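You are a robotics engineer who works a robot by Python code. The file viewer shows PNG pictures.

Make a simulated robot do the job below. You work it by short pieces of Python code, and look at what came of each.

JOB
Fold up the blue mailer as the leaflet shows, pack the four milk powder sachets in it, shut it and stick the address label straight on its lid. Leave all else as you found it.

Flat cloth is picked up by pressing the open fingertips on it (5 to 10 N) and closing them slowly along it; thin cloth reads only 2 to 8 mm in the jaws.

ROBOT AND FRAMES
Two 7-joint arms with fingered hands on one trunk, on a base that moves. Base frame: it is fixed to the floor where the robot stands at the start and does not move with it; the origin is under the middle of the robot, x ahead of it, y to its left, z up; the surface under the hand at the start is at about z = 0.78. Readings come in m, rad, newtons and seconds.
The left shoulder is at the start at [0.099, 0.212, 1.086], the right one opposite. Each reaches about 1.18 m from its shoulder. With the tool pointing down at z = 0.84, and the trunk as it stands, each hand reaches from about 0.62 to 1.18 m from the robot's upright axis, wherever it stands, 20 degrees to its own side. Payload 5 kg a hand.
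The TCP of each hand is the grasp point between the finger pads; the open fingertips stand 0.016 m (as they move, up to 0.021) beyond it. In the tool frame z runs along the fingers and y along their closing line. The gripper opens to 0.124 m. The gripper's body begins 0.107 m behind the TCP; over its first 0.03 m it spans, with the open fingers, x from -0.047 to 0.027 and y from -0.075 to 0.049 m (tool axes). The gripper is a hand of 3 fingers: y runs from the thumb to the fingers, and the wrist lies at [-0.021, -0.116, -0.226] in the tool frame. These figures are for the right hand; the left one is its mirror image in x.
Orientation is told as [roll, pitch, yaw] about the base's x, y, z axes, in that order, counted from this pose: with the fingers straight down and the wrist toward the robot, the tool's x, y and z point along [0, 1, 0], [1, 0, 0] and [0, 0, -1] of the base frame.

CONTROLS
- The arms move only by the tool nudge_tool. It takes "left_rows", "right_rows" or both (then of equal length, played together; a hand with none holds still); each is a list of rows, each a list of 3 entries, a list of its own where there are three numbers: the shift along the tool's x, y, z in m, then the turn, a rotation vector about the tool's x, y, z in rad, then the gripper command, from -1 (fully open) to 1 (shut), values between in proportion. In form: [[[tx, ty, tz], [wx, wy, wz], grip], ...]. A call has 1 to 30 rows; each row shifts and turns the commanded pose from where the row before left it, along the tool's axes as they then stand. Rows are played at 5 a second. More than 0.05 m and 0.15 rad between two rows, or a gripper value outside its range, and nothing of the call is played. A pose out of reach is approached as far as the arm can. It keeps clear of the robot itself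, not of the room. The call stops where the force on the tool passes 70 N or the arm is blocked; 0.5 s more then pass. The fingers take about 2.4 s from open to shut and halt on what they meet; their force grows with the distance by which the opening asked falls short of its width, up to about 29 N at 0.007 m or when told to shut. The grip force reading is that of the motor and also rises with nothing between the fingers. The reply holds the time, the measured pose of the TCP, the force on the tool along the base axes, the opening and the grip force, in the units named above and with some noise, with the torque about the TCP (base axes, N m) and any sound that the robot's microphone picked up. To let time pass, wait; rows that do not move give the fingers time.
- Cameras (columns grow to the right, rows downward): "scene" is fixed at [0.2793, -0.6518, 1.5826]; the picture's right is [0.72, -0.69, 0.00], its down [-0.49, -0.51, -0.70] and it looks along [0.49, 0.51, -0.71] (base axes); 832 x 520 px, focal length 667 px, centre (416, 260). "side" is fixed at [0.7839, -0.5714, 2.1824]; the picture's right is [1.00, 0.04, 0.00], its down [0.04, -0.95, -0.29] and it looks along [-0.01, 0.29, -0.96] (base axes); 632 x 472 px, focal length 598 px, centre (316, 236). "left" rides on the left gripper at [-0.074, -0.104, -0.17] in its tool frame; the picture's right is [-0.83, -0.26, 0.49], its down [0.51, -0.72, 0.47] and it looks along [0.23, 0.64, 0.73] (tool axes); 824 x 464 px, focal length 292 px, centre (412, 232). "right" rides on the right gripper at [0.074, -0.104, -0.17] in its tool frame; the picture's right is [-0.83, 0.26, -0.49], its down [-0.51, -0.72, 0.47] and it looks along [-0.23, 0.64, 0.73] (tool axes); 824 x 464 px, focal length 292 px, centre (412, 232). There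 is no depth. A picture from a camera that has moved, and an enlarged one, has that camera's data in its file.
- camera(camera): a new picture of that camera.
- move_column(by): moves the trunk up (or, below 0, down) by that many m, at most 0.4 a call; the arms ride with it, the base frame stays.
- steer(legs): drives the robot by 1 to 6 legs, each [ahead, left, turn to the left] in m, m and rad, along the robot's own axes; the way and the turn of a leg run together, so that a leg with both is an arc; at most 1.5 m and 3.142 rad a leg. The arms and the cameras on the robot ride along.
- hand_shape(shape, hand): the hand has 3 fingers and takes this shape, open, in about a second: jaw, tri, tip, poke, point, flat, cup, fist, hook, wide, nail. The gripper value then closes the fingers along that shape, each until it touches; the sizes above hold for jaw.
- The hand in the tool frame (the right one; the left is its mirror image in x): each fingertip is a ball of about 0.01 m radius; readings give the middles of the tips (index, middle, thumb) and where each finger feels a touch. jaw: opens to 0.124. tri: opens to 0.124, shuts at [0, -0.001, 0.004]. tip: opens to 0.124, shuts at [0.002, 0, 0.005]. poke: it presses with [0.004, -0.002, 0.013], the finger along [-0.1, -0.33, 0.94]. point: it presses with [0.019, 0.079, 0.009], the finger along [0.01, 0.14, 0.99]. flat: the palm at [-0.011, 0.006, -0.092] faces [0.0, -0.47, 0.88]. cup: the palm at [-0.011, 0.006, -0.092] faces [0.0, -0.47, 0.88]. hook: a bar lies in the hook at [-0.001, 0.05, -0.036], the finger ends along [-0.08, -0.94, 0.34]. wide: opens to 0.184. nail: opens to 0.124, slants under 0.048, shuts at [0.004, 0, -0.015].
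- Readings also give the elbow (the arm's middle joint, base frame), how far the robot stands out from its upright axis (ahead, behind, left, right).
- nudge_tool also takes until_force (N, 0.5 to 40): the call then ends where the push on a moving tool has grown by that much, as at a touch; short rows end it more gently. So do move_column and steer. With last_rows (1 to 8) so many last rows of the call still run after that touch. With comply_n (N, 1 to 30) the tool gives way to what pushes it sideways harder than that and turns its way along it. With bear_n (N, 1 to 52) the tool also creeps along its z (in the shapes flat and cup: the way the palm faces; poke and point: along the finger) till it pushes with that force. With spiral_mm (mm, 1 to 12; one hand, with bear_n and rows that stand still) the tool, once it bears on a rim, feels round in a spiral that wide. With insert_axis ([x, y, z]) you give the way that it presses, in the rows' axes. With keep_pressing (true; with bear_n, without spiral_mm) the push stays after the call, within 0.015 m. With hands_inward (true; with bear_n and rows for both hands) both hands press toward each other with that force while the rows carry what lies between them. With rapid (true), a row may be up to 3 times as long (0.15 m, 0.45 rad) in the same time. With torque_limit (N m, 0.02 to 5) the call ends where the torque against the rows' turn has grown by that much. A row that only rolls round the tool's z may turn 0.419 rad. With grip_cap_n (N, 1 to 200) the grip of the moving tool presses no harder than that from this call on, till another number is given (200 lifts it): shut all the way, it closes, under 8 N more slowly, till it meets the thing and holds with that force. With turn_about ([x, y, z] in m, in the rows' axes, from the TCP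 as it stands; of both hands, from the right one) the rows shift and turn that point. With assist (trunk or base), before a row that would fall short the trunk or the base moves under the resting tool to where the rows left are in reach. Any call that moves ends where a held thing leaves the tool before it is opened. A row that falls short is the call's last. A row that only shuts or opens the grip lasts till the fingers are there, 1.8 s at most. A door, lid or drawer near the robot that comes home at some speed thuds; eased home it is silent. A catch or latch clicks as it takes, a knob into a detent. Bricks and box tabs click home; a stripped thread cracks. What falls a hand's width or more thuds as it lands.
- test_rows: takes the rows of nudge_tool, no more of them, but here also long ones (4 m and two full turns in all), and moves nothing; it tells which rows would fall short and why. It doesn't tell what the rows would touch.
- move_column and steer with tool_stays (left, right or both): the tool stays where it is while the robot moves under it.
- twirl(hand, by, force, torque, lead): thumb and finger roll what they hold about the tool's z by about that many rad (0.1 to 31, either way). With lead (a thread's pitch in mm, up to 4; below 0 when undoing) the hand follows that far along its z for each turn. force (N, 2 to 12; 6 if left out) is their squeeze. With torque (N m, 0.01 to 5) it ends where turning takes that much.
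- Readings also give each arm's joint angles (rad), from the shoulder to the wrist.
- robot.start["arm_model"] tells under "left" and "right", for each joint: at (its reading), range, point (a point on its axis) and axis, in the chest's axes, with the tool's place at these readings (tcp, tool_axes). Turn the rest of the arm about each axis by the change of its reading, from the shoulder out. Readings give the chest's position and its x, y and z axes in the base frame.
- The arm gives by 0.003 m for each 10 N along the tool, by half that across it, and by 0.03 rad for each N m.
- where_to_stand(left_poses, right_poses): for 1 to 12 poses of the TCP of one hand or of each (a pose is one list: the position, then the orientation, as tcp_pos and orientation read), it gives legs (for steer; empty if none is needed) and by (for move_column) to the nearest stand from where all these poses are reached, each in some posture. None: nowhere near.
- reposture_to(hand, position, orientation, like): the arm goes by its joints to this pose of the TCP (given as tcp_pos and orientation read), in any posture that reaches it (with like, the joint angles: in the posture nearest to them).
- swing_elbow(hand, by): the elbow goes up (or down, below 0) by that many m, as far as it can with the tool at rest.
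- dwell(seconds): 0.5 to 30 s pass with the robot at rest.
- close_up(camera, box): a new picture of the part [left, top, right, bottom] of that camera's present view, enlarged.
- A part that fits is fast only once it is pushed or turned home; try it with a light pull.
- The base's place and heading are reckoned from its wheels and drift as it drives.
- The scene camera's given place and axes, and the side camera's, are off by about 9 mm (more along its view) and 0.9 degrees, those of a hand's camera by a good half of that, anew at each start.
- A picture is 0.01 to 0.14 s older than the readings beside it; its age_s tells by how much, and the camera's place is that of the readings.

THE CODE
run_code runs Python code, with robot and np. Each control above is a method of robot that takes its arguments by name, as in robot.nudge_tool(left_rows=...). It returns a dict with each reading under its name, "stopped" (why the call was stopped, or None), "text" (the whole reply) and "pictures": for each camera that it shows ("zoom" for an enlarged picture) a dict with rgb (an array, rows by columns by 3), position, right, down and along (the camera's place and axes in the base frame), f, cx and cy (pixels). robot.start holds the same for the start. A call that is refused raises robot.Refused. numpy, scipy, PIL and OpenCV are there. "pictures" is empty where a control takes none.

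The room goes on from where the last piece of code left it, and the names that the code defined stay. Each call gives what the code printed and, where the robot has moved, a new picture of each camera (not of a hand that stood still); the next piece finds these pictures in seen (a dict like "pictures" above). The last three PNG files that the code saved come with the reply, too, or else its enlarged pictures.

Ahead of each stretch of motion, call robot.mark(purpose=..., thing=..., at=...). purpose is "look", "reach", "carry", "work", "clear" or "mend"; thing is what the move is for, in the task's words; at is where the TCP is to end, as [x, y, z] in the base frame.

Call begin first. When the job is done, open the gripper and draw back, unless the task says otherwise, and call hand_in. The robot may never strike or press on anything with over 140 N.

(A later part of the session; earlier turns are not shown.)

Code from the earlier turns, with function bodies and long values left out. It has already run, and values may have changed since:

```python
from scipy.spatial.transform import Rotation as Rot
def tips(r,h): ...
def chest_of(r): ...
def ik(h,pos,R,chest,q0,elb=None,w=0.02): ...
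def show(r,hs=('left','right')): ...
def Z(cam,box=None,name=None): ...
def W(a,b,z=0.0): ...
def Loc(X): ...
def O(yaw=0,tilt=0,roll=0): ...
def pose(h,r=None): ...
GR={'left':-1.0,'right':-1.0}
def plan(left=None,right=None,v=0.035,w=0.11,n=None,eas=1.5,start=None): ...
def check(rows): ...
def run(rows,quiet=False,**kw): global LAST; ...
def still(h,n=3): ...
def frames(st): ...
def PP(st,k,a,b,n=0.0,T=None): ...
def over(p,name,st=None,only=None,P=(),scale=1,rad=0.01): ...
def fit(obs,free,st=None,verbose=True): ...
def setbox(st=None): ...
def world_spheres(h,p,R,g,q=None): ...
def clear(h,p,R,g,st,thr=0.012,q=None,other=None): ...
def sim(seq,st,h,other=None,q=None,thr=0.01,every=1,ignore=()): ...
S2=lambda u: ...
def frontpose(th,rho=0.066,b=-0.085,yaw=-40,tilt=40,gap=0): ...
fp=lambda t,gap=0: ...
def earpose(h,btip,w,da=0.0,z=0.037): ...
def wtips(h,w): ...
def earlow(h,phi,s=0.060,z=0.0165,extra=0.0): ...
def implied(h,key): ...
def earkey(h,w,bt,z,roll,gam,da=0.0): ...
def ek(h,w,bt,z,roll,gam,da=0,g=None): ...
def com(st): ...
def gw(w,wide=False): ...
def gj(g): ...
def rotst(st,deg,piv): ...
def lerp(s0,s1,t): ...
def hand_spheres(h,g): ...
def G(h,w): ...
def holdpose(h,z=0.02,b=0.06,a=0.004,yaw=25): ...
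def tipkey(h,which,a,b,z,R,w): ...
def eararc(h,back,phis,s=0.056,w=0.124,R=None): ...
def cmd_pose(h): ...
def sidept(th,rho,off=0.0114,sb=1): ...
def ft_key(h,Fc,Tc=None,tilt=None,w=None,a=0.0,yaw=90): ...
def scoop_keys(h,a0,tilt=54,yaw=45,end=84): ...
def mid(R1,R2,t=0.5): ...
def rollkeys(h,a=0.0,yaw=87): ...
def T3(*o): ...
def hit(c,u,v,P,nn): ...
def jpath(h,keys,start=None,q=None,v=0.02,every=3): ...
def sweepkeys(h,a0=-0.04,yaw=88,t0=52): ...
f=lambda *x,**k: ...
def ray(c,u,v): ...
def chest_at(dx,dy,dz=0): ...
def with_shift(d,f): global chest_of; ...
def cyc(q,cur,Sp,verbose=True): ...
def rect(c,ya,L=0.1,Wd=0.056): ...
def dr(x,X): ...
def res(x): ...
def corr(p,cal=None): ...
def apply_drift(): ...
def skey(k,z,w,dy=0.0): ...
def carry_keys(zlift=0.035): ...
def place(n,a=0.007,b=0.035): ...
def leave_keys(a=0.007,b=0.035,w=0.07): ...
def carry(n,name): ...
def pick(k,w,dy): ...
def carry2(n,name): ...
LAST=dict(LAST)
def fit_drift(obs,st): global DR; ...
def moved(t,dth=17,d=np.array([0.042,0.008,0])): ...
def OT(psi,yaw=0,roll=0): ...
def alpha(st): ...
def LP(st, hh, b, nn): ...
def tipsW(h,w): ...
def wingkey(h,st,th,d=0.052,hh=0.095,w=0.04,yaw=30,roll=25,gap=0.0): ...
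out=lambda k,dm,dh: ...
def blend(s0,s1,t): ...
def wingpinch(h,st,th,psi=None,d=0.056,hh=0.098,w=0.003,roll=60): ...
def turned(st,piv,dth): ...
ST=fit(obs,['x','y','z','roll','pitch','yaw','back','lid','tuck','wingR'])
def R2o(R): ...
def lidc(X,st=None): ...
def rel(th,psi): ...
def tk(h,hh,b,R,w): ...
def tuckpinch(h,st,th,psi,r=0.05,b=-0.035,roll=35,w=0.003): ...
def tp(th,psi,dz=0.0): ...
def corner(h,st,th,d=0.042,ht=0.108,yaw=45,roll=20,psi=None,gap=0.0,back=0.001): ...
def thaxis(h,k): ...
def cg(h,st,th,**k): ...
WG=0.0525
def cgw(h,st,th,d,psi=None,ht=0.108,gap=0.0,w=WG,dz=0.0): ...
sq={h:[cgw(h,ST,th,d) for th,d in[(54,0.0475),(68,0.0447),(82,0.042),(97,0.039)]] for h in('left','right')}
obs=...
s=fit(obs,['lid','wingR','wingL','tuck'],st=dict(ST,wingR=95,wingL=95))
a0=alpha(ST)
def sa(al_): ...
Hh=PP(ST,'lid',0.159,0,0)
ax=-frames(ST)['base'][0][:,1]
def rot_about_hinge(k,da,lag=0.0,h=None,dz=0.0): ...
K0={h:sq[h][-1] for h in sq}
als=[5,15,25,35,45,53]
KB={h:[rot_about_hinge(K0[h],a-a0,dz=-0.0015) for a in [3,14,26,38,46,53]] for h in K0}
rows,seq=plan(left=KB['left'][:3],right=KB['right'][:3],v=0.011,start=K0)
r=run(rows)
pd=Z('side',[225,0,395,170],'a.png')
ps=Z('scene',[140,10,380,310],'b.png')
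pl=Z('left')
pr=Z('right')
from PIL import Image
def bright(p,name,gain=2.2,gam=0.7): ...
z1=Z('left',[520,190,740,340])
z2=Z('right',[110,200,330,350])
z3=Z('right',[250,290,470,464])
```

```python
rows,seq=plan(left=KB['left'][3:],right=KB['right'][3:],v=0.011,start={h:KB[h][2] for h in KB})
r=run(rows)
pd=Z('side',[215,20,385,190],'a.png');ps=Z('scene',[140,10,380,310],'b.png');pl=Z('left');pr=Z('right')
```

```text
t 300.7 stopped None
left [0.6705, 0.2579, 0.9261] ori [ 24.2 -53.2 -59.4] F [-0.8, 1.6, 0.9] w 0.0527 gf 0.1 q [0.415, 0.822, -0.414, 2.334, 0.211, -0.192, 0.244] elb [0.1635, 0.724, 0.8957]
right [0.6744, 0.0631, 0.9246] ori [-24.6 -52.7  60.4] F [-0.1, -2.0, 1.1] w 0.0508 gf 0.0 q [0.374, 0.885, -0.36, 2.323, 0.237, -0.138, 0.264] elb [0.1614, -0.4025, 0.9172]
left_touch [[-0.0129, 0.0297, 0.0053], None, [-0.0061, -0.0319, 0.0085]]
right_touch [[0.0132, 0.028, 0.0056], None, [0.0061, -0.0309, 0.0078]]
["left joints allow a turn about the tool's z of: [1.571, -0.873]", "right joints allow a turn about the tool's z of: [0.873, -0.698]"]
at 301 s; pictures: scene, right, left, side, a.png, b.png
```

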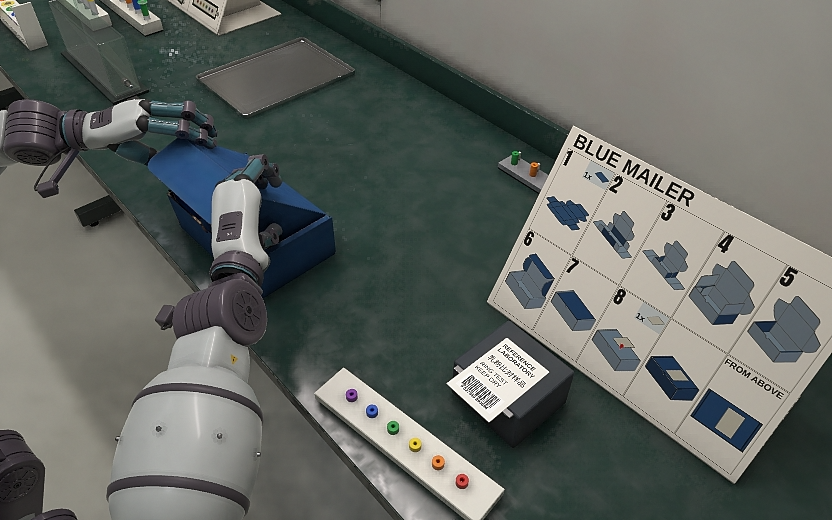

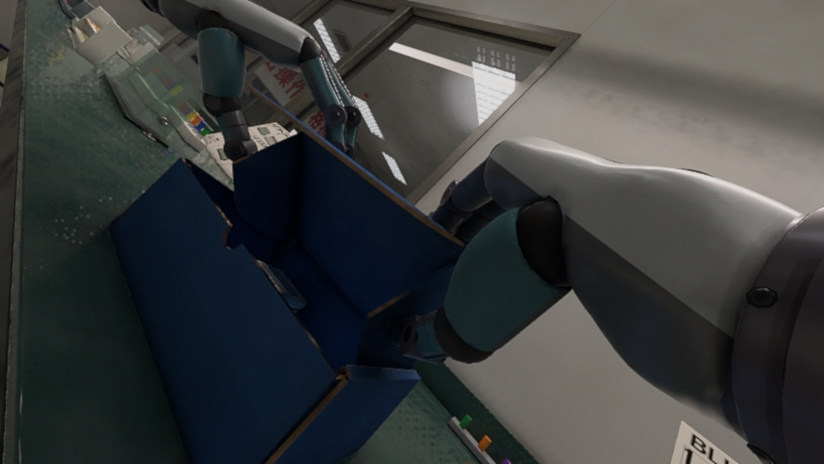

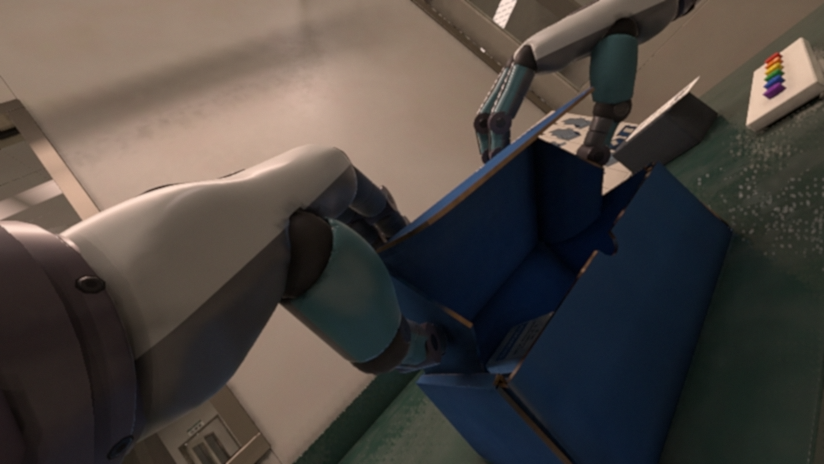

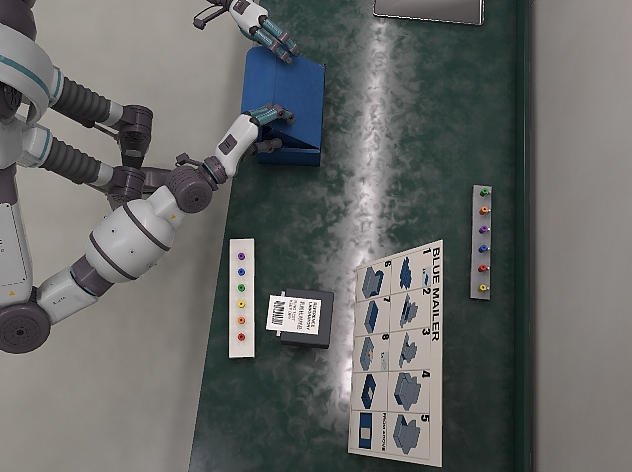

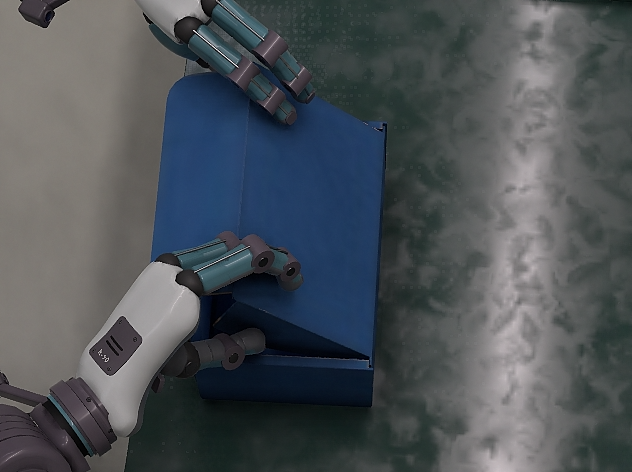

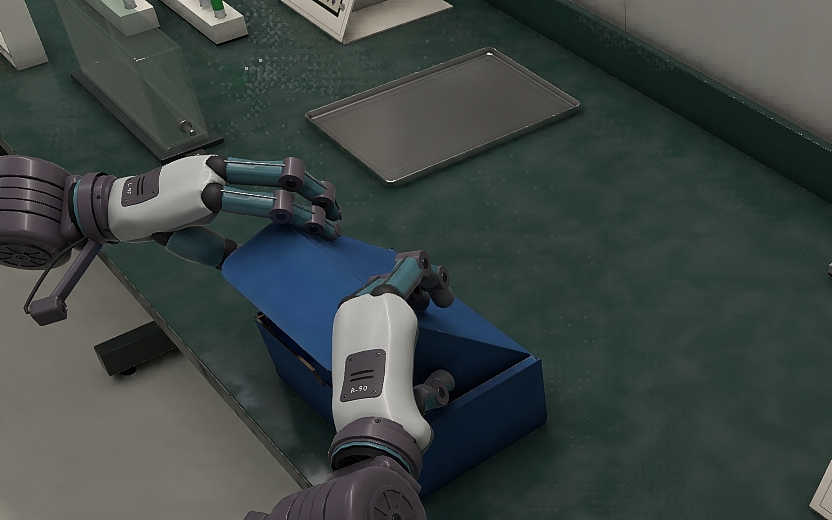

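```python
r_=robot.dwell(seconds=0.5) if False else None
obs=[(pd,372,406,'base',(0.0795,-0.1195,-0.001)),(pd,201,398,'base',(-0.0795,-0.1195,-0.001)),(pd,367,358,'lid',(0.159,-0.109,0)),(pd,382,132,'lid',(0.159,0.109,0)),(pd,212,326,'wingR',(0.2756,-0.1815,0)),(pd,169,94,'tuck',(0.382,0.089,-0.001)),
(ps,547,423,'base',(0.0795,-0.1195,-0.001)),(ps,258,317,'front',(-0.158,0.118,0)),(ps,531,355,'lid',(0.159,-0.109,0)),(ps,223,264,'tuck',(0.378,0.1,0)),
(pr,368,319,'wingR',(0.2756,-0.1815,0)),(pr,233,165,'wingL',(0.2756,0.1815,0)),(pr,181,160,'front',(-0.158,0.118,0)),(pr,108,227,'base',(-0.0795,0.1195,-0.001)),(pr,338,376,'front',(-0.158,-0.118,0)),(pr,300,130,'lid',(0.306,0.107,0)),
(pl,474,328,'wingL',(0.2756,0.1815,0)),(pl,603,168,'wingR',(0.2756,-0.1815,0)),(pl,661,165,'front',(-0.158,-0.118,0)),(pl,731,231,'base',(-0.0795,-0.1195,-0.001)),(pl,507,384,'front',(-0.158,0.118,0))]
s=fit(obs,['x','y','z','yaw','pitch','back','lid','wingR','wingL','tuck','front'],st=dict(ST,lid=54));print(alpha(s))
over(pd,'a.png',st=s);over(pr,'b.png',st=s,scale=1.4);over(pl,'c.png',st=s,scale=1.4)
for h in('left','right'): print(h,[lidc(t,s) for t in tips(LAST,h)])
```

```text
{'x': 0.69, 'y': 0.1612, 'z': 0.7799, 'yaw': 0.4, 'pitch': 0.6, 'back': 93.8, 'lid': 44.3, 'wingR': 97.8, 'wingL': 95.9, 'tuck': 56.3, 'front': 86.7}
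res mm [2.  1.8 2.3 3.7 0.9 1.  1.6 2.  2.4 3.8 1.8 1.7 3.8 0.9 1.6 8.2 1.1 4.  1.2 7.1 3.1]
48.10565846419618
left [array([ 0.1228,  0.0704, -0.0103]), array([ 0.1155,  0.0874, -0.0256]), array([0.0983, 0.1145, 0.0443])]
right [array([ 0.1193, -0.072 , -0.0102]), array([ 0.1124, -0.0885, -0.0246]), array([ 0.0947, -0.1158,  0.0423])]
at 301 s; pictures: a.png, b.png, c.png
```

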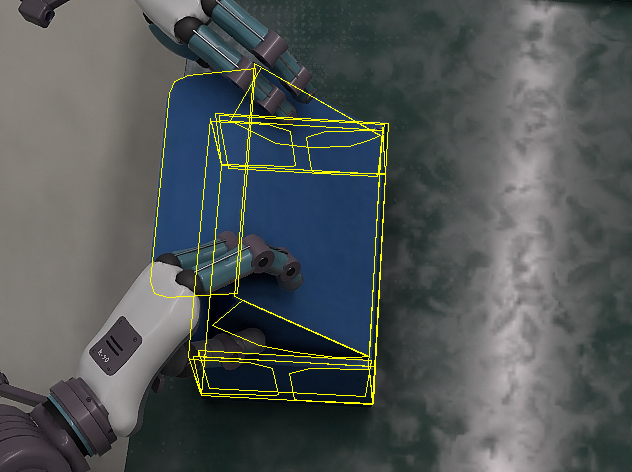

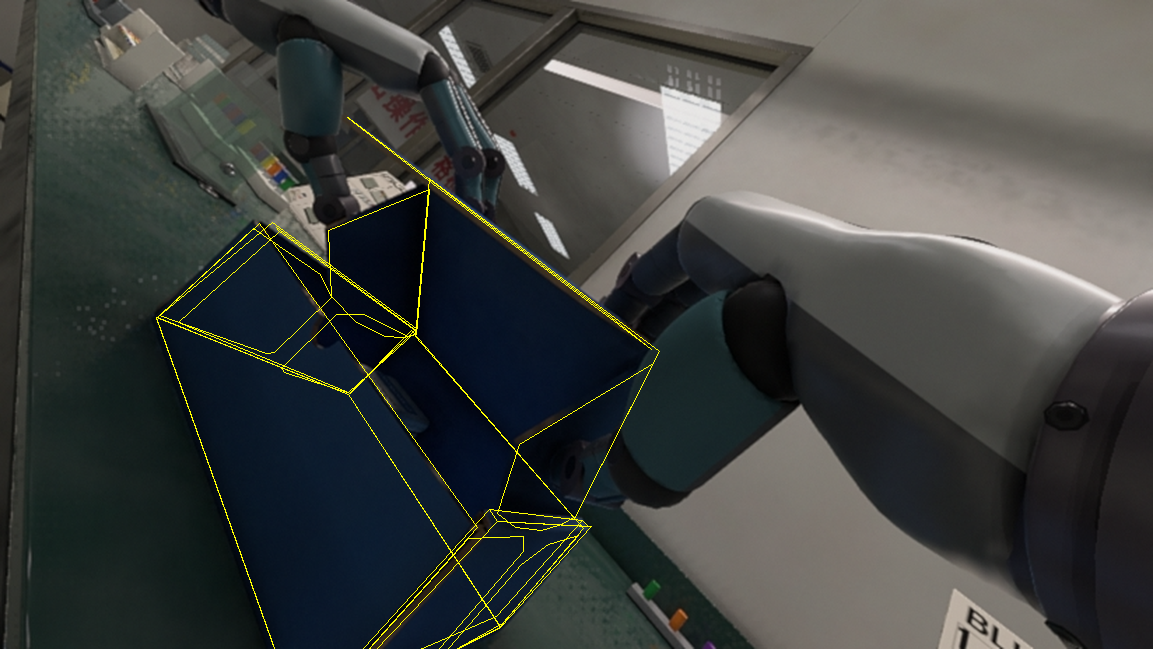

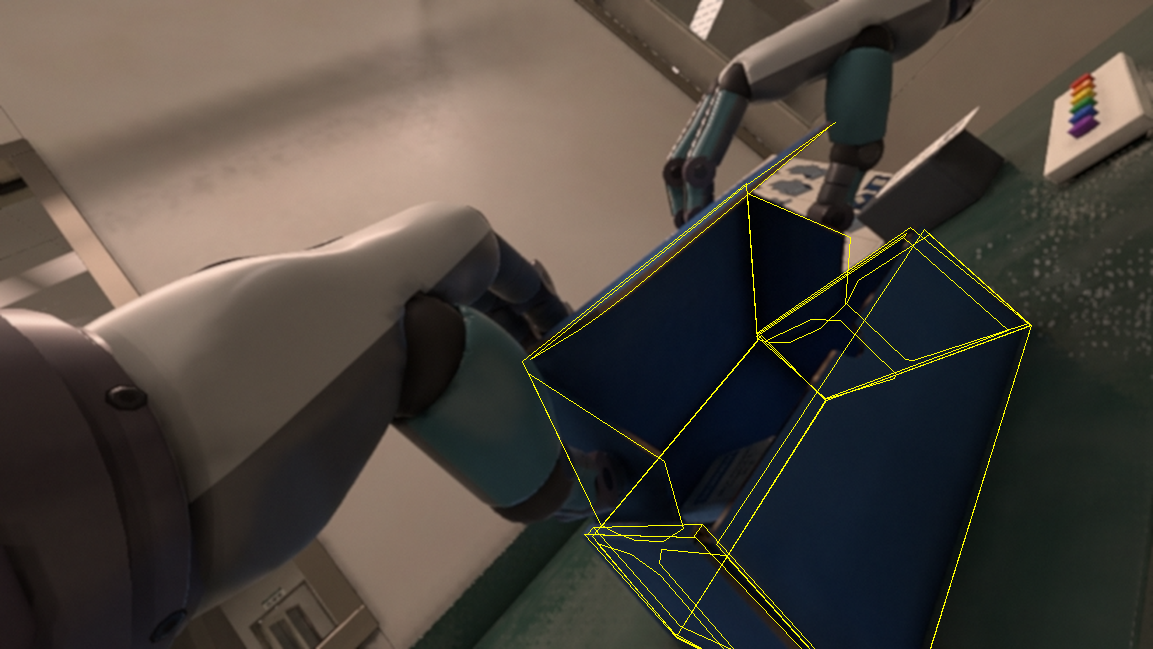

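```python
ST.update(s);ST['pitch']=0.3;ST['z']=0.7808;setbox(ST)
def sC(al_,th,back=None,st=None):
    st=st or ST;bk=st['back'] if back is None else back
    return dict(st,back=bk,lid=al_+90-bk,tuck=th,wingL=89,wingR=89)
def cgrip(st,r,hf,b=0.0,gf=0.0,gt=0.0,yaw=0):
    Tc=PP(st,'tuck',0.306+r,b,-0.0114-gt);Fc=LP(st,hf,b,-0.0114-gf)
    v=Loc(Fc)-Loc(Tc);tilt=np.degrees(np.arctan2(v[2],v[0]));w=np.hypot(v[0],v[2])-0.0195
    R=O(0,tilt);T_=tipsW('right',w);return (Tc-R@T_[2],R,G('right',w)),tilt,w
for al_,th,r_,hf in[(48,56,0.056,0.112),(50,75,0.054,0.112),(52,90,0.051,0.112),(54,102,0.048,0.112),(62,102,0.046,0.112),(68,102,0.044,0.112)]:
    s_=sC(al_,th);k,tilt,w=cgrip(s_,r_,hf)
    q,e,er,P=ik('right',k[0],k[1],chest_of(LAST),np.array([0.9,0.3,-0.3,2.3,0.3,-1.2,1.0]))
    print(al_,th,round(tilt),round(w,3),Loc(k[0]).round(3),'tip',Loc(PP(s_,'tuck',0.382,0,-0.0014)).round(4),np.round(q,2),round(e,3),np.round(P[3],2),clear('right',*k,s_,0.012,q))
print(Loc(PP(ST,'front',-0.158,0,0.0014)),Loc(PP(ST,'back',0.159,0,-0.0014)))
Rb=O(-93.5,0);wb=0.10
kb=(W(0.0735+0.0014+0.012,0.0,0.066)-Rb@np.mean(tipsW('left',wb)[[0,2]],0),Rb,G('left',wb))
q,e,er,P=ik('left',kb[0],kb[1],chest_of(LAST),np.array([1.2,0.8,-0.6,1.9,1.3,-1.1,0.0]));print(np.round(q,2),e,P[3],[Loc(kb[0]+Rb@t).round(3) for t in tipsW('left',wb)])
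for al_,th in[(48,56),(68,102)]:
    print(clear('left',*kb,sC(al_,th),0.02,q,world_spheres('right',*cgrip(sC(al_,th),0.05,0.112)[0])))
```

```text
48 56 -8 0.072 [-0.045  0.     0.174] tip [-0.1095 -0.      0.1632] [ 1.41  0.53 -1.    2.3   0.71 -1.99  1.28] 0.0 [ 0.52 -0.25  0.99] {'midT-lid': 0, 'idxT-lid': 0, 'thbT-tuck': 0}
50 75 5 0.066 [-0.046 -0.     0.162] tip [-0.102  -0.      0.1339] [ 1.2   0.48 -0.93  2.4   0.29 -1.99  1.11] 0.0 [ 0.47 -0.23  0.92] {'midT-lid': 0, 'idxT-lid': 0, 'thbT-tuck': 0}
52 90 15 0.058 [-0.045 -0.     0.153] tip [-0.0902 -0.      0.1133] [ 0.91  0.34 -0.79  2.45 -0.13 -1.88  0.8 ] 0.0 [ 0.37 -0.18  0.83] {'midT-lid': 0, 'idxT-lid': 0, 'thbT-tuck': 0}
54 102 23 0.051 [-0.043 -0.     0.146] tip [-0.0776 -0.      0.0993] [ 0.8   0.35 -0.8   2.47 -0.31 -1.72  0.77] 0.0 [ 0.33 -0.18  0.81] {'idxT-lid': 0, 'thbT-tuck': 0, 'midT-lid': 1}
62 102 30 0.05 [-0.051 -0.     0.131] tip [-0.0787 -0.      0.0781] [ 0.66  0.36 -0.81  2.47 -0.49 -1.54  0.77] 0.0 [ 0.27 -0.18  0.79] {'idxT-lid': 0, 'thbT-tuck': 0, 'midT-lid': 1}
68 102 35 0.048 [-0.055  0.     0.118] tip [-0.0776  0.      0.0622] [ 0.57  0.36 -0.81  2.46 -0.62 -1.4   0.8 ] 0.0 [ 0.22 -0.19  0.78] {'midT-lid': 0, 'idxT-lid': 0, 'thbT-tuck': 0, 'thbT-front': 4}
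[-0.0811  0.      0.0809] [0.0748 0.     0.081 ]
[ 1.36  0.47 -0.9   1.64  1.4  -1.39 -0.75] 1.125982014222473e-05 [0.5044 0.5781 0.9685] [array([ 0.079, -0.059,  0.066]), array([ 0.104, -0.062,  0.065]), array([0.095, 0.059, 0.067])]
{'idx-back': -7, 'idxT-back': -7, 'idx-lid': -7, 'idxT-lid': -5, 'thbT-back': 9, 'thb-back': 9, 'thbT-lid': 9, 'thb-lid': 9, 'mid-back': 16, 'mid-lid': 16, 'midT-back': 18, 'midT-lid': 18, 'palm-other': 20}
{'idx-back': -7, 'idxT-back': -7, 'idx-lid': -7, 'idxT-lid': -5, 'thbT-back': 9, 'thb-back': 9, 'thbT-lid': 9, 'thb-lid': 9, 'mid-back': 16, 'mid-lid': 16, 'midT-back': 18, 'midT-lid': 18}
at 301 s; pictures: none, as the robot has not moved
```

```python
S1=sC(48,56)
pR,RR=pose('right');pL,RL=pose('left');Bq=frames(ST)['base'][0]
kc,tilt,w=cgrip(S1,0.056,0.122,gf=0.0005,gt=0.006);print(tilt,w)
kc_hi=(kc[0]+[0.004,-0.02,0.022],O(3,4,6),kc[2])
k1=(pR+Bq@[0.004,-0.014,0.008],RR,GR['right'])
k2=(pR+Bq@[0.012,-0.034,0.045],mid(RR,kc[1],0.35),G('right',0.065))
k3=(W(-0.028,-0.095,0.212),mid(RR,kc[1],0.7),kc[2])
kR=[k1,k2,k3,kc_hi,kc]
kL=[(pL+Bq@[0,0.007,0],RL,GR['left'])]
rows,seq=plan(right=kR,v=0.025);n=len(rows['right'])
rl,sl=plan(left=kL,n=3);rows['left']=rl['left']+still('left',n-3)
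q=sim(seq,dict(ST),'right');check(rows);jpath('right',kR,every=2)
```

```text
-7.8121844905986935 0.0663238960276043
right 0 [0.677 0.054 0.929]  {'idxT-lid': 4, 'idx-lid': 5, 'idx-tuck': 5, 'idxT-tuck': 9, 'thbT-wingR': 10}
right 7 [0.68  0.037 0.982] ikerr 0.006 0.009 {}
right 8 [0.674 0.046 0.987] ikerr 0.008 0.014 {}
right 9 [0.667 0.058 0.991] ikerr 0.006 0.012 {}
right 15 [0.641 0.159 0.966]  {'midT-lid': 5, 'idxT-lid': 6}
right 16 [0.64  0.161 0.961]  {'midT-lid': 0, 'idxT-lid': 0, 'thbT-tuck': 7}
right end q [ 1.44  0.54 -1.01  2.31  0.73 -1.99  1.31] elbow [ 0.52 -0.26  1.  ]
17 rows: right hand would fall short: row 9 (row 9: joint 4 at its end (1 is at the shoulder); short by 0.008 m and 0.052 rad; another posture of the arm reaches the last pose; with assist the robot looks for a place from which the rows are in reach)
left fingertips at the last pose, as now bent (base frame): [[0.681, 0.238, 0.95], [0.696, 0.256, 0.957], [0.662, 0.283, 0.894]]
right fingertips at the last pose, as now bent (base frame): [[0.674, 0.17, 0.952], [0.675, 0.147, 0.952], [0.603, 0.161, 0.963]]
0 [-0.014 -0.105  0.148] [ 0.37  0.9  -0.35  2.32  0.25 -0.13  0.27] [ 0.16 -0.41  0.93] 0.0 0.0
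2 [-0.009 -0.121  0.164] [ 0.4   0.92 -0.3   2.38  0.3  -0.33  0.34] [ 0.17 -0.41  0.93] 0.0 0.0
4 [-0.005 -0.13   0.181] [ 0.5   0.91 -0.3   2.45  0.36 -0.66  0.43] [ 0.2  -0.41  0.93] 0.0 0.0
6 [-0.005 -0.131  0.194] [ 0.66  0.86 -0.34  2.49  0.42 -1.01  0.52] [ 0.25 -0.39  0.92] 0.0 0.0
8 [-0.016 -0.116  0.207] [ 0.86  0.76 -0.43  2.49  0.48 -1.39  0.6 ] [ 0.32 -0.36  0.91] 0.0081 0.014
10 [-0.029 -0.094  0.212] [ 1.    0.63 -0.51  2.49  0.48 -1.73  0.72] [ 0.39 -0.31  0.9 ] 0.0023 0.005
12 [-0.038 -0.056  0.209] [ 1.05  0.51 -0.59  2.48  0.42 -1.88  0.83] [ 0.42 -0.26  0.89] 0.0 0.0
14 [-0.046 -0.02   0.203] [ 1.1   0.43 -0.67  2.45  0.39 -1.99  0.96] [ 0.44 -0.22  0.89] 0.0 0.0
16 [-0.049 -0.003  0.186] [ 1.4   0.54 -0.97  2.34  0.68 -1.99  1.27] [ 0.51 -0.26  0.99] 0.0 0.0
17 [-0.05  -0.     0.181] [ 1.44  0.54 -1.01  2.31  0.73 -1.99  1.31] [ 0.52 -0.26  1.  ] 0.0 0.0
max step 0.22
at 301 s; pictures: scene, side
```

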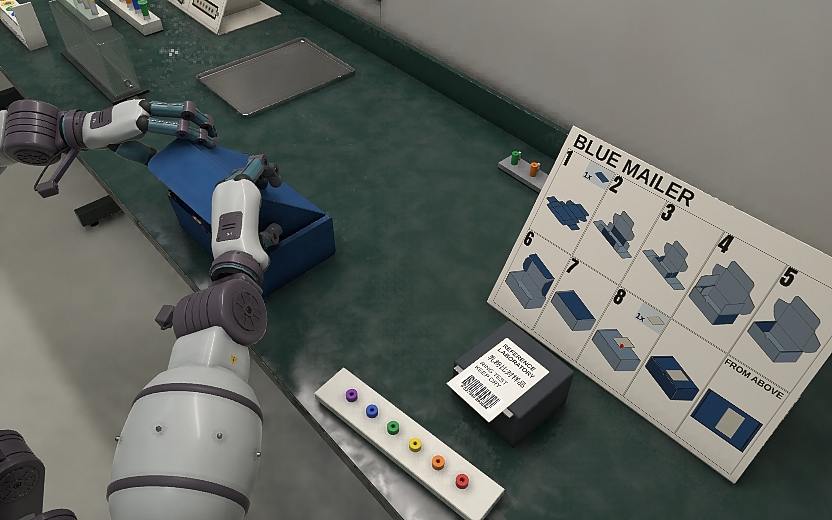

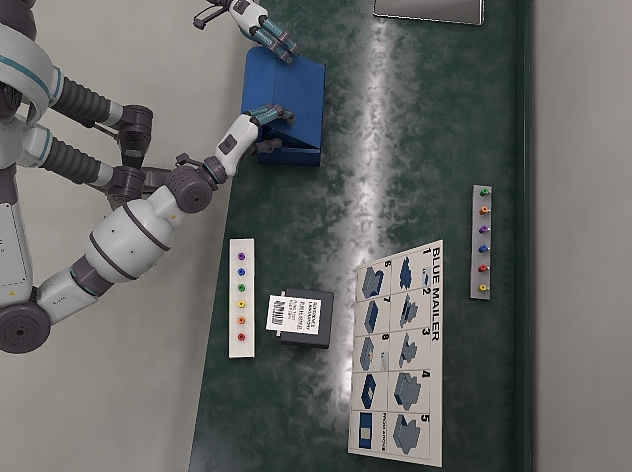

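```python
print(robot.start['chest position'],robot.start['chest axes'],robot.start['trunk travel left (down, up)'])
c_now=chest_of(LAST);print(c_now)
def chest_var(dz=0.0,dx=0.0):
    ps_=np.array(robot.start['chest position']);As=np.array(robot.start['chest axes']);An=np.array(LAST['chest axes'])
    pn=np.array(LAST['chest position']);bs=np.arcsin(-As[0,2]);bn=np.arcsin(-An[0,2])
    f=dz/(pn[2]-ps_[2]);b=bn+(bn-bs)*f;p=pn+[(pn[0]-0.0835-ps_[0])*f+dx,0,dz]
    A=Rot.from_euler('yz',[b,0.01]).as_matrix().T
    return chest_of({'chest position':p,'chest axes':A})
keysC=[cgrip(sC(a_,t_),r_,0.115)[0] for a_,t_,r_ in[(50,75,0.054),(54,102,0.048),(68,102,0.044)]]
for dz,dx in[(0,0),(0.1,0),(0,-0.08),(0,-0.12)]:
    ch=chest_var(dz,dx);q=np.array(LAST['right_joint angles']);print('---',dz,dx,ch)
    rows,seq=plan(right=kR+keysC,v=0.025)
    for i,(p,R,g) in enumerate(seq['right']):
        q,e,er,P=ik('right',p,R,ch,q)
        if i%4==0: print(i,np.round(q,2),np.round(P[3],2),round(e,3))
```

```text
[0.0827, -0.0014, 1.0977] [[0.8074, 0.0, -0.59], [0.0, 1.0, 0.0], [0.59, 0.0, 0.8074]] [-0.275, 0.288]
(array([0.1392, 0.1711, 1.2422]), array([[ 0.8856, -0.0098,  0.4644],
       [ 0.0086,  1.    ,  0.0046],
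       [-0.4644, -0.0001,  0.8856]]))
--- 0 0 (array([0.1392, 0.1711, 1.2422]), array([[ 0.8856, -0.01  ,  0.4644],
       [ 0.0089,  1.    ,  0.0046],
       [-0.4644,  0.    ,  0.8856]]))
0 [ 0.37  0.91 -0.34  2.32  0.25 -0.13  0.28] [ 0.16 -0.41  0.93] 0.0
4 [ 0.52  0.9  -0.3   2.46  0.37 -0.71  0.44] [ 0.21 -0.41  0.93] 0.0
8 [ 0.89  0.74 -0.44  2.49  0.49 -1.45  0.62] [ 0.34 -0.35  0.91] 0.008
12 [ 1.07  0.45 -0.63  2.47  0.38 -1.95  0.88] [ 0.43 -0.23  0.88] 0.0
16 [ 1.42  0.56 -1.07  2.37  0.58 -1.95  1.32] [ 0.51 -0.26  1.  ] 0.0
20 [ 1.37  0.63 -1.35  2.48 -0.03 -1.83  1.38] [ 0.48 -0.29  0.98] 0.0
--- 0.1 0 (array([0.1205, 0.1711, 1.3422]), array([[ 0.9284, -0.01  ,  0.3713],
       [ 0.0093,  1.    ,  0.0037],
       [-0.3714,  0.    ,  0.9285]]))
0 [ 0.27  0.83 -0.44  2.12  0.19  0.05  0.22] [ 0.14 -0.38  1.  ] 0.0
4 [ 0.32  0.81 -0.35  2.29  0.28 -0.52  0.35] [ 0.16 -0.38  1.  ] 0.0
8 [ 0.55  0.67 -0.42  2.4   0.3  -1.24  0.52] [ 0.24 -0.32  0.96] 0.0
12 [ 0.7   0.41 -0.58  2.37  0.18 -1.72  0.71] [ 0.31 -0.21  0.92] 0.0
16 [ 0.76  0.31 -0.7   2.27  0.07 -1.88  0.78] [ 0.34 -0.16  0.92] 0.0
20 [ 0.61  0.45 -0.87  2.33 -0.38 -1.48  0.93] [ 0.27 -0.22  0.91] 0.0
--- 0 -0.08 (array([0.0592, 0.1711, 1.2422]), array([[ 0.8856, -0.01  ,  0.4644],
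       [ 0.0089,  1.    ,  0.0046],
       [-0.4644,  0.    ,  0.8856]]))
0 [ 0.63  0.91 -0.5   2.16  0.31 -0.11  0.29] [ 0.16 -0.41  0.93] 0.0
4 [ 0.76  0.91 -0.46  2.28  0.42 -0.66  0.45] [ 0.2  -0.41  0.95] 0.0
8 [ 1.03  0.76 -0.55  2.33  0.51 -1.35  0.63] [ 0.3  -0.35  0.94] 0.0
12 [ 1.19  0.5  -0.67  2.28  0.46 -1.8   0.89] [ 0.38 -0.25  0.92] 0.0
16 [ 1.3   0.45 -0.86  2.19  0.47 -1.92  1.04] [ 0.42 -0.22  0.95] 0.0
20 [ 1.2   0.56 -1.06  2.32 -0.05 -1.68  1.14] [ 0.37 -0.27  0.93] 0.0
--- 0 -0.12 (array([0.0192, 0.1711, 1.2422]), array([[ 0.8856, -0.01  ,  0.4644],
       [ 0.0089,  1.    ,  0.0046],
       [-0.4644,  0.    ,  0.8856]]))
0 [ 0.75  0.9  -0.59  2.07  0.34 -0.09  0.3 ] [ 0.15 -0.4   0.94] 0.0
4 [ 0.88  0.9  -0.55  2.19  0.45 -0.63  0.45] [ 0.19 -0.4   0.96] 0.0
8 [ 1.12  0.77 -0.61  2.23  0.54 -1.29  0.64] [ 0.28 -0.35  0.96] 0.0
12 [ 1.25  0.52 -0.71  2.18  0.5  -1.72  0.89] [ 0.36 -0.26  0.95] 0.0
16 [ 1.3   0.42 -0.82  2.09  0.45 -1.88  0.97] [ 0.38 -0.21  0.94] 0.0
20 [ 1.18  0.53 -0.99  2.23 -0.03 -1.61  1.07] [ 0.33 -0.25  0.92] 0.0
at 301 s; pictures: none, as the robot has not moved
```

```python
robot.mark(purpose='reach',thing='tuck flap of the lid',at=[float(x) for x in kc[0]])
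r=robot.move_column(by=0.1,tool_stays='both');LAST=dict(LAST);LAST.update(r);show(r);print(r['chest position'],r['trunk travel left (down, up)'])
print([l for l in r['text'].split('\n') if 'heard' in l])
pR,RR=pose('right');pL,RL=pose('left')
k1=(pR+Bq@[0.004,-0.014,0.008],RR,GR['right'])
k2=(pR+Bq@[0.012,-0.034,0.045],mid(RR,kc[1],0.35),G('right',0.065))
kR=[k1,k2,k3,kc_hi,kc];kL=[(pL+Bq@[0,0.007,0],RL,GR['left'])]
rows,seq=plan(right=kR,v=0.025);n=len(rows['right'])
rl,sl=plan(left=kL,n=3);rows['left']=rl['left']+still('left',n-3)
q=sim(seq,dict(ST),'right');check(rows)
pd=Z('side',[215,20,385,190],'a.png')
```

```text
t 303.0 stopped None
left [0.6702, 0.2579, 0.9254] ori [ 23.9 -52.8 -59.1] F [0.9, 0.8, 1.0] w 0.0535 gf 0.0 q [0.23, 0.749, -0.524, 2.07, 0.009, 0.012, 0.354] elb [0.1318, 0.6975, 0.9813]
right [0.6748, 0.065, 0.924] ori [-24.5 -52.7  60.4] F [0.0, -1.8, 0.1] w 0.0512 gf 0.0 q [0.209, 0.799, -0.49, 2.058, 0.112, 0.061, 0.286] elb [0.1357, -0.3721, 0.9939]
left_touch [[-0.0144, 0.0286, 0.0038], None, [-0.0057, -0.0318, 0.0084]]
right_touch [None, None, [0.0064, -0.0309, 0.0071]]
[0.0985, 0.1715, 1.3475] [-0.527, 0.037]
[]
right 0 [0.677 0.056 0.929]  {'idxT-lid': 4, 'idx-lid': 5, 'idx-tuck': 5, 'thbT-wingR': 8, 'idxT-tuck': 9}
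right 15 [0.641 0.159 0.966]  {'midT-lid': 5, 'idxT-lid': 6}
right 16 [0.64  0.161 0.961]  {'midT-lid': 0, 'idxT-lid': 0, 'thbT-tuck': 7}
right end q [ 0.73  0.31 -0.68  2.17  0.23 -1.94  0.8 ] elbow [ 0.36 -0.16  0.94]
17 rows: every row is in reach
left fingertips at the last pose, as now bent (base frame): [[0.68, 0.238, 0.949], [0.696, 0.256, 0.956], [0.662, 0.283, 0.894]]
right fingertips at the last pose, as now bent (base frame): [[0.675, 0.168, 0.952], [0.675, 0.145, 0.952], [0.603, 0.16, 0.964]]
at 303 s; pictures: scene, side, a.png
```

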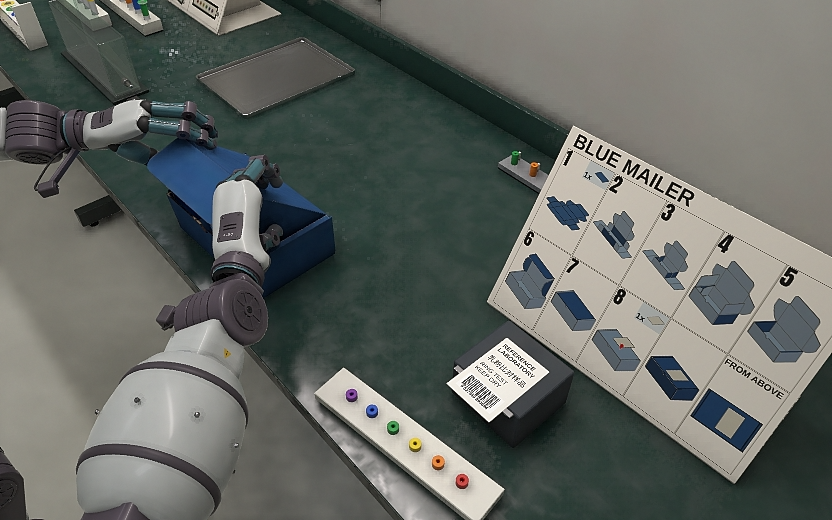

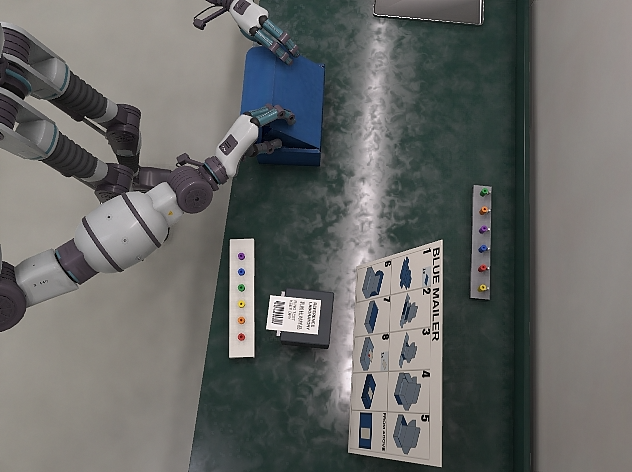

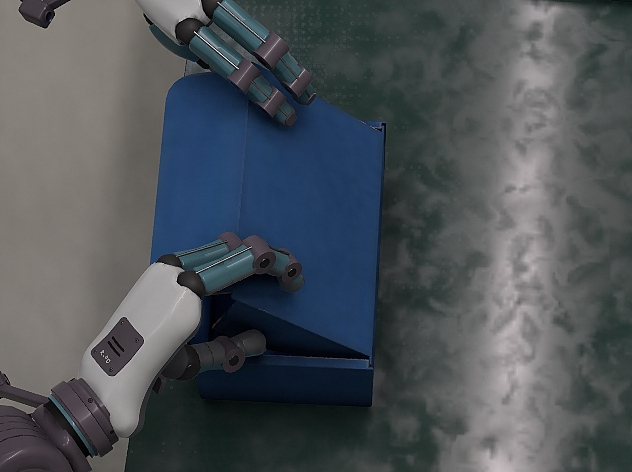

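```python
r=run(rows)
pd=Z('side',[215,20,385,190],'a.png');ps=Z('scene',[120,50,380,310],'b.png');pl=Z('left',None,'c.png');pr=Z('right')
```

```text
t 307.1 stopped None
right [0.6407, 0.1608, 0.9621] ori [0.3 8.  0.4] F [-0.4, 0.5, -0.5] w 0.0652 gf 0.0 q [0.73, 0.304, -0.675, 2.175, 0.227, -1.939, 0.796] elb [0.3568, -0.1591, 0.9441]
left [0.6705, 0.2649, 0.9249] ori [ 23.9 -52.8 -59.1] F [0.4, 1.1, -0.1] w 0.0532 gf 0.1 q [0.225, 0.759, -0.515, 2.068, 0.012, 0.023, 0.36] elb [0.1312, 0.6993, 0.9814]
left_touch [[-0.0141, 0.0293, 0.0038], None, [-0.0076, -0.033, 0.0077]]
["left joints allow a turn about the tool's z of: [1.745, -0.873]", "right joints allow a turn about the tool's z of: [0.175, -4.363]"]
at 307 s; pictures: scene, right, left, side, a.png, b.png, c.png
```

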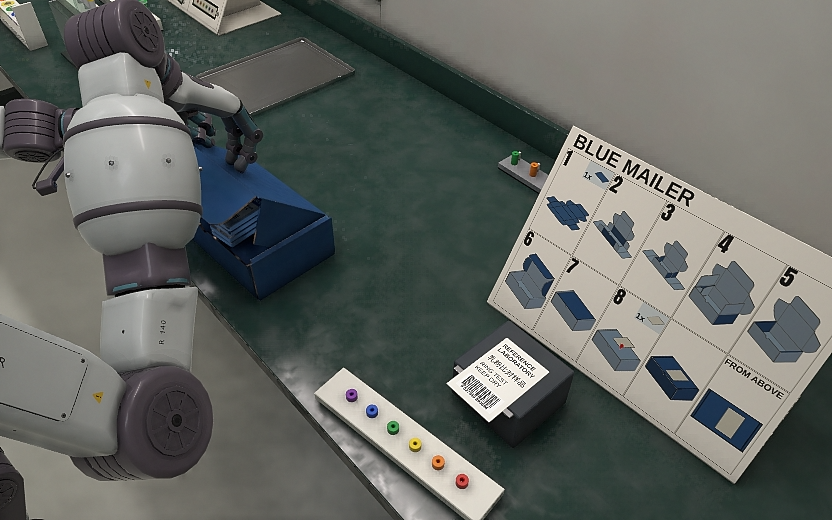

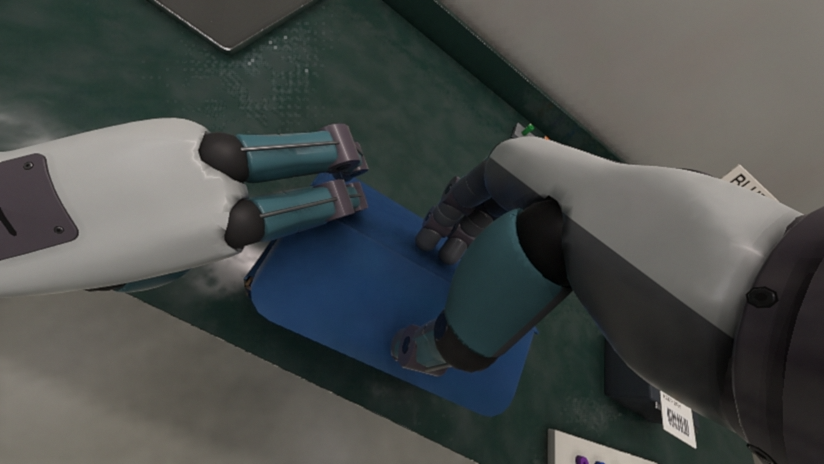

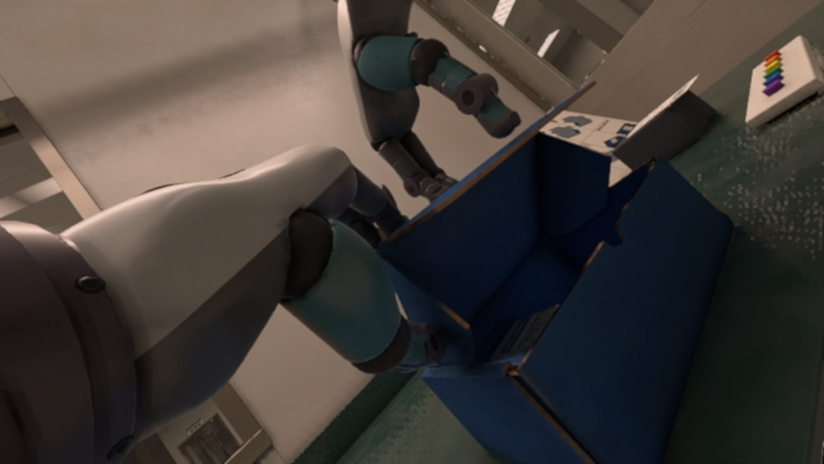

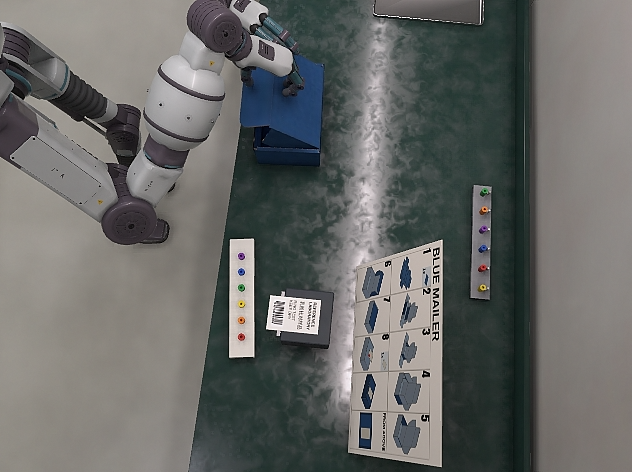

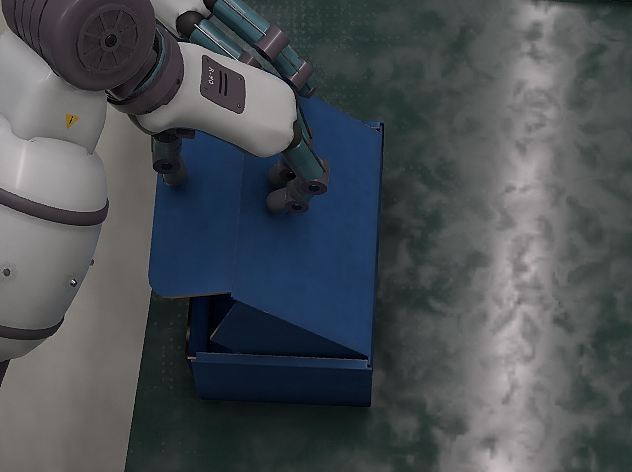

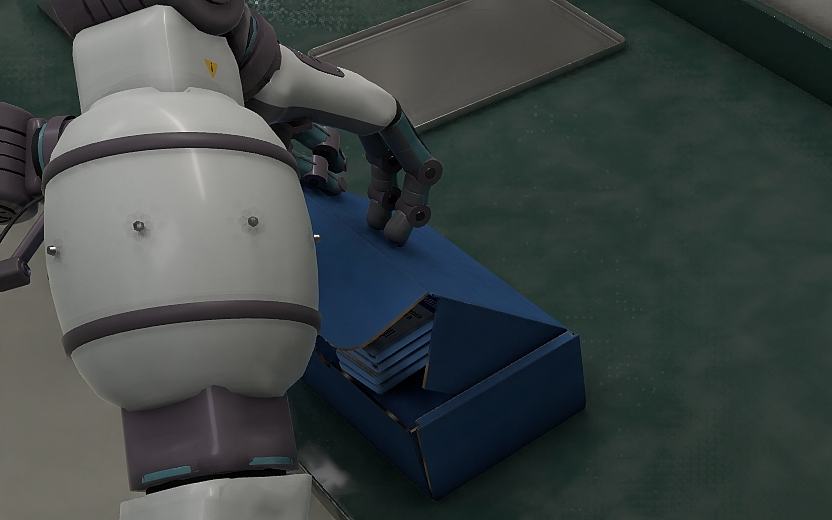

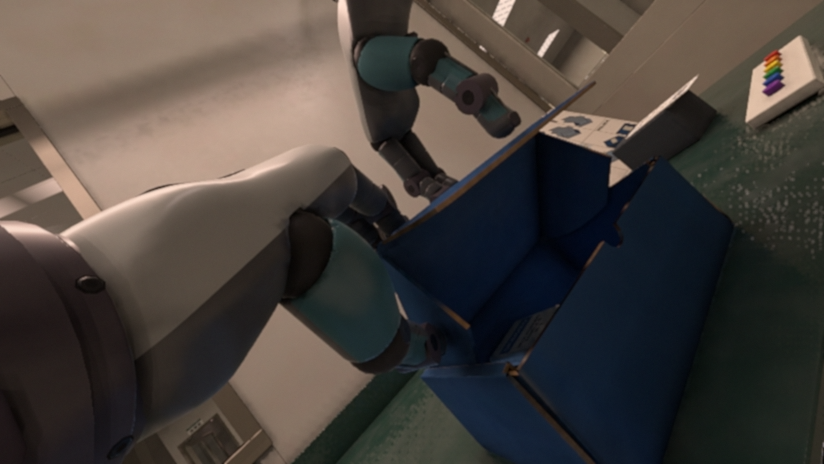

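```python
obs=[(pd,370,406,'base',(0.0795,-0.1195,-0.001)),(pd,199,399,'base',(-0.0795,-0.1195,-0.001)),(pd,366,358,'lid',(0.159,-0.109,0)),(pd,381,131,'lid',(0.159,0.109,0)),(pd,211,342,'wingR',(0.2756,-0.1815,0)),(pd,230,294,'lid',(0.306,-0.107,0)),(pd,149,280,'tuck',(0.382,-0.089,-0.001)),
(ps,586,407,'base',(0.0795,-0.1195,-0.001)),(ps,435,499,'base',(-0.0795,-0.1195,-0.001)),(ps,567,329,'lid',(0.159,-0.109,0)),(ps,423,388,'wingR',(0.2756,-0.1815,0)),(ps,431,293,'lid',(0.306,-0.107,0)),(ps,413,432,'front',(-0.161,-0.118,0)),
(pl,470,330,'wingL',(0.2756,0.1815,0)),(pl,611,160,'wingR',(0.2756,-0.1815,0)),(pl,663,160,'front',(-0.161,-0.118,0)),(pl,735,226,'base',(-0.0795,-0.1195,-0.001)),(pl,515,372,'front',(-0.161,0.118,0)),(pl,593,82,'tuck',(0.378,-0.1,0)),
(pr,495,415,'tuck',(0.378,-0.1,0)),(pr,255,306,'tuck',(0.378,0.1,0))]
s=fit(obs,['x','y','z','yaw','back','lid','wingR','wingL','tuck','front'],st=dict(ST,pitch=0));print(alpha(s))
ST.update(s);setbox(ST)
print([lidc(t) for t in tips(LAST,'right')], Loc(PP(ST,'back',0.159,0,-0.0014)),Loc(PP(ST,'front',-0.161,0,0.0014)))
Bq=frames(ST)['base'][0];pL,RL=pose('left')
Rb=O(-86,0);wb=0.09
ab=Loc(PP(ST,'back',0.148,0,-0.0014))[0]
def kback(da,z,b=0.0,R=Rb): return (W(ab+0.0115+da,b,z)-R@np.mean(tipsW('left',wb)[[0,2]],0),R,G('left',wb))
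print([Loc(kback(0,0.066)[0]+Rb@t).round(4) for t in tipsW('left',wb)])
kL=[(pL+Bq@[0.006,0.018,0.008],RL,GR['left']),(W(0.035,0.15,0.16),mid(RL,Rb,0.35),G('left',0.07)),(W(0.11,0.09,0.125),mid(RL,Rb,0.8),G('left',wb)),kback(0.02,0.075,0.012),kback(0.001,0.066)]
rows,seq=plan(left=kL,v=0.025)
q=sim(seq,ST,'left');check(rows);jpath('left',kL)
```

```text
{'x': 0.6896, 'y': 0.1614, 'z': 0.7798, 'yaw': 0.6, 'back': 93.5, 'lid': 44.1, 'wingR': 88.6, 'wingL': 88.0, 'tuck': 56.1, 'front': 86.7}
res mm [4.1 2.1 3.1 3.8 3.5 5.1 0.6 1.8 3.  1.9 0.7 2.5 2.9 0.6 2.8 4.9 2.6 0.7 3.8 3.6 4.8]
47.600722278213965
[array([ 0.1213,  0.0092, -0.0121]), array([ 0.1208, -0.0161, -0.0126]), array([ 0.1933, -0.0002,  0.0349])] [ 0.0747 -0.      0.0805] [-0.0817  0.      0.0825]
[array([ 0.0862, -0.0547,  0.0655]), array([ 0.1112, -0.0539,  0.0645]), array([0.0876, 0.0547, 0.0665])]
left 0 [0.673 0.275 0.929]  {'idx-lid': 4, 'idxT-lid': 4, 'idx-tuck': 4, 'idxT-tuck': 7, 'thbT-wingL': 10}
left 15 [0.782 0.161 0.85 ]  {'idx-back': 1, 'idx-lid': 1, 'idxT-back': 2, 'thbT-back': 3, 'thbT-lid': 3, 'idxT-lid': 3, 'thb-back': 4, 'thb-lid': 4}
left end q [ 2.02  0.26 -2.55  1.45  0.03  0.38  1.5 ] elbow [0.58 0.49 1.4 ]
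16 rows: every row is in reach
left fingertips at the last pose, as now bent (base frame): [[0.776, 0.124, 0.846], [0.801, 0.125, 0.846], [0.779, 0.199, 0.847]]
0 [-0.016  0.111  0.148] [ 0.23  0.78 -0.51  2.07  0.02  0.03  0.37] [0.13 0.71 0.99] 0.0 0.0
3 [0.011 0.143 0.158] [ 0.63  1.05 -0.88  2.04  0.16 -0.02  0.5 ] [0.23 0.79 1.11] 0.0 0.0
6 [0.054 0.145 0.157] [ 1.64  1.05 -1.92  1.91  0.29  0.05  0.72] [0.37 0.78 1.28] 0.0 0.0
9 [0.103 0.106 0.135] [ 2.04  0.67 -2.42  1.68  0.33  0.23  0.99] [0.5  0.67 1.4 ] 0.0 0.0
12 [0.111 0.059 0.108] [ 2.07  0.42 -2.55  1.54  0.22  0.34  1.24] [0.55 0.56 1.42] 0.0 0.0
15 [0.111 0.01  0.078] [ 2.02  0.26 -2.55  1.4   0.03  0.43  1.5 ] [0.58 0.49 1.4 ] 0.0 0.0
17 [ 0.092 -0.001  0.07 ] [ 2.02  0.26 -2.54  1.45  0.03  0.38  1.5 ] [0.58 0.49 1.4 ] 0.0 0.0
max step 0.39
at 307 s; pictures: scene, side
```

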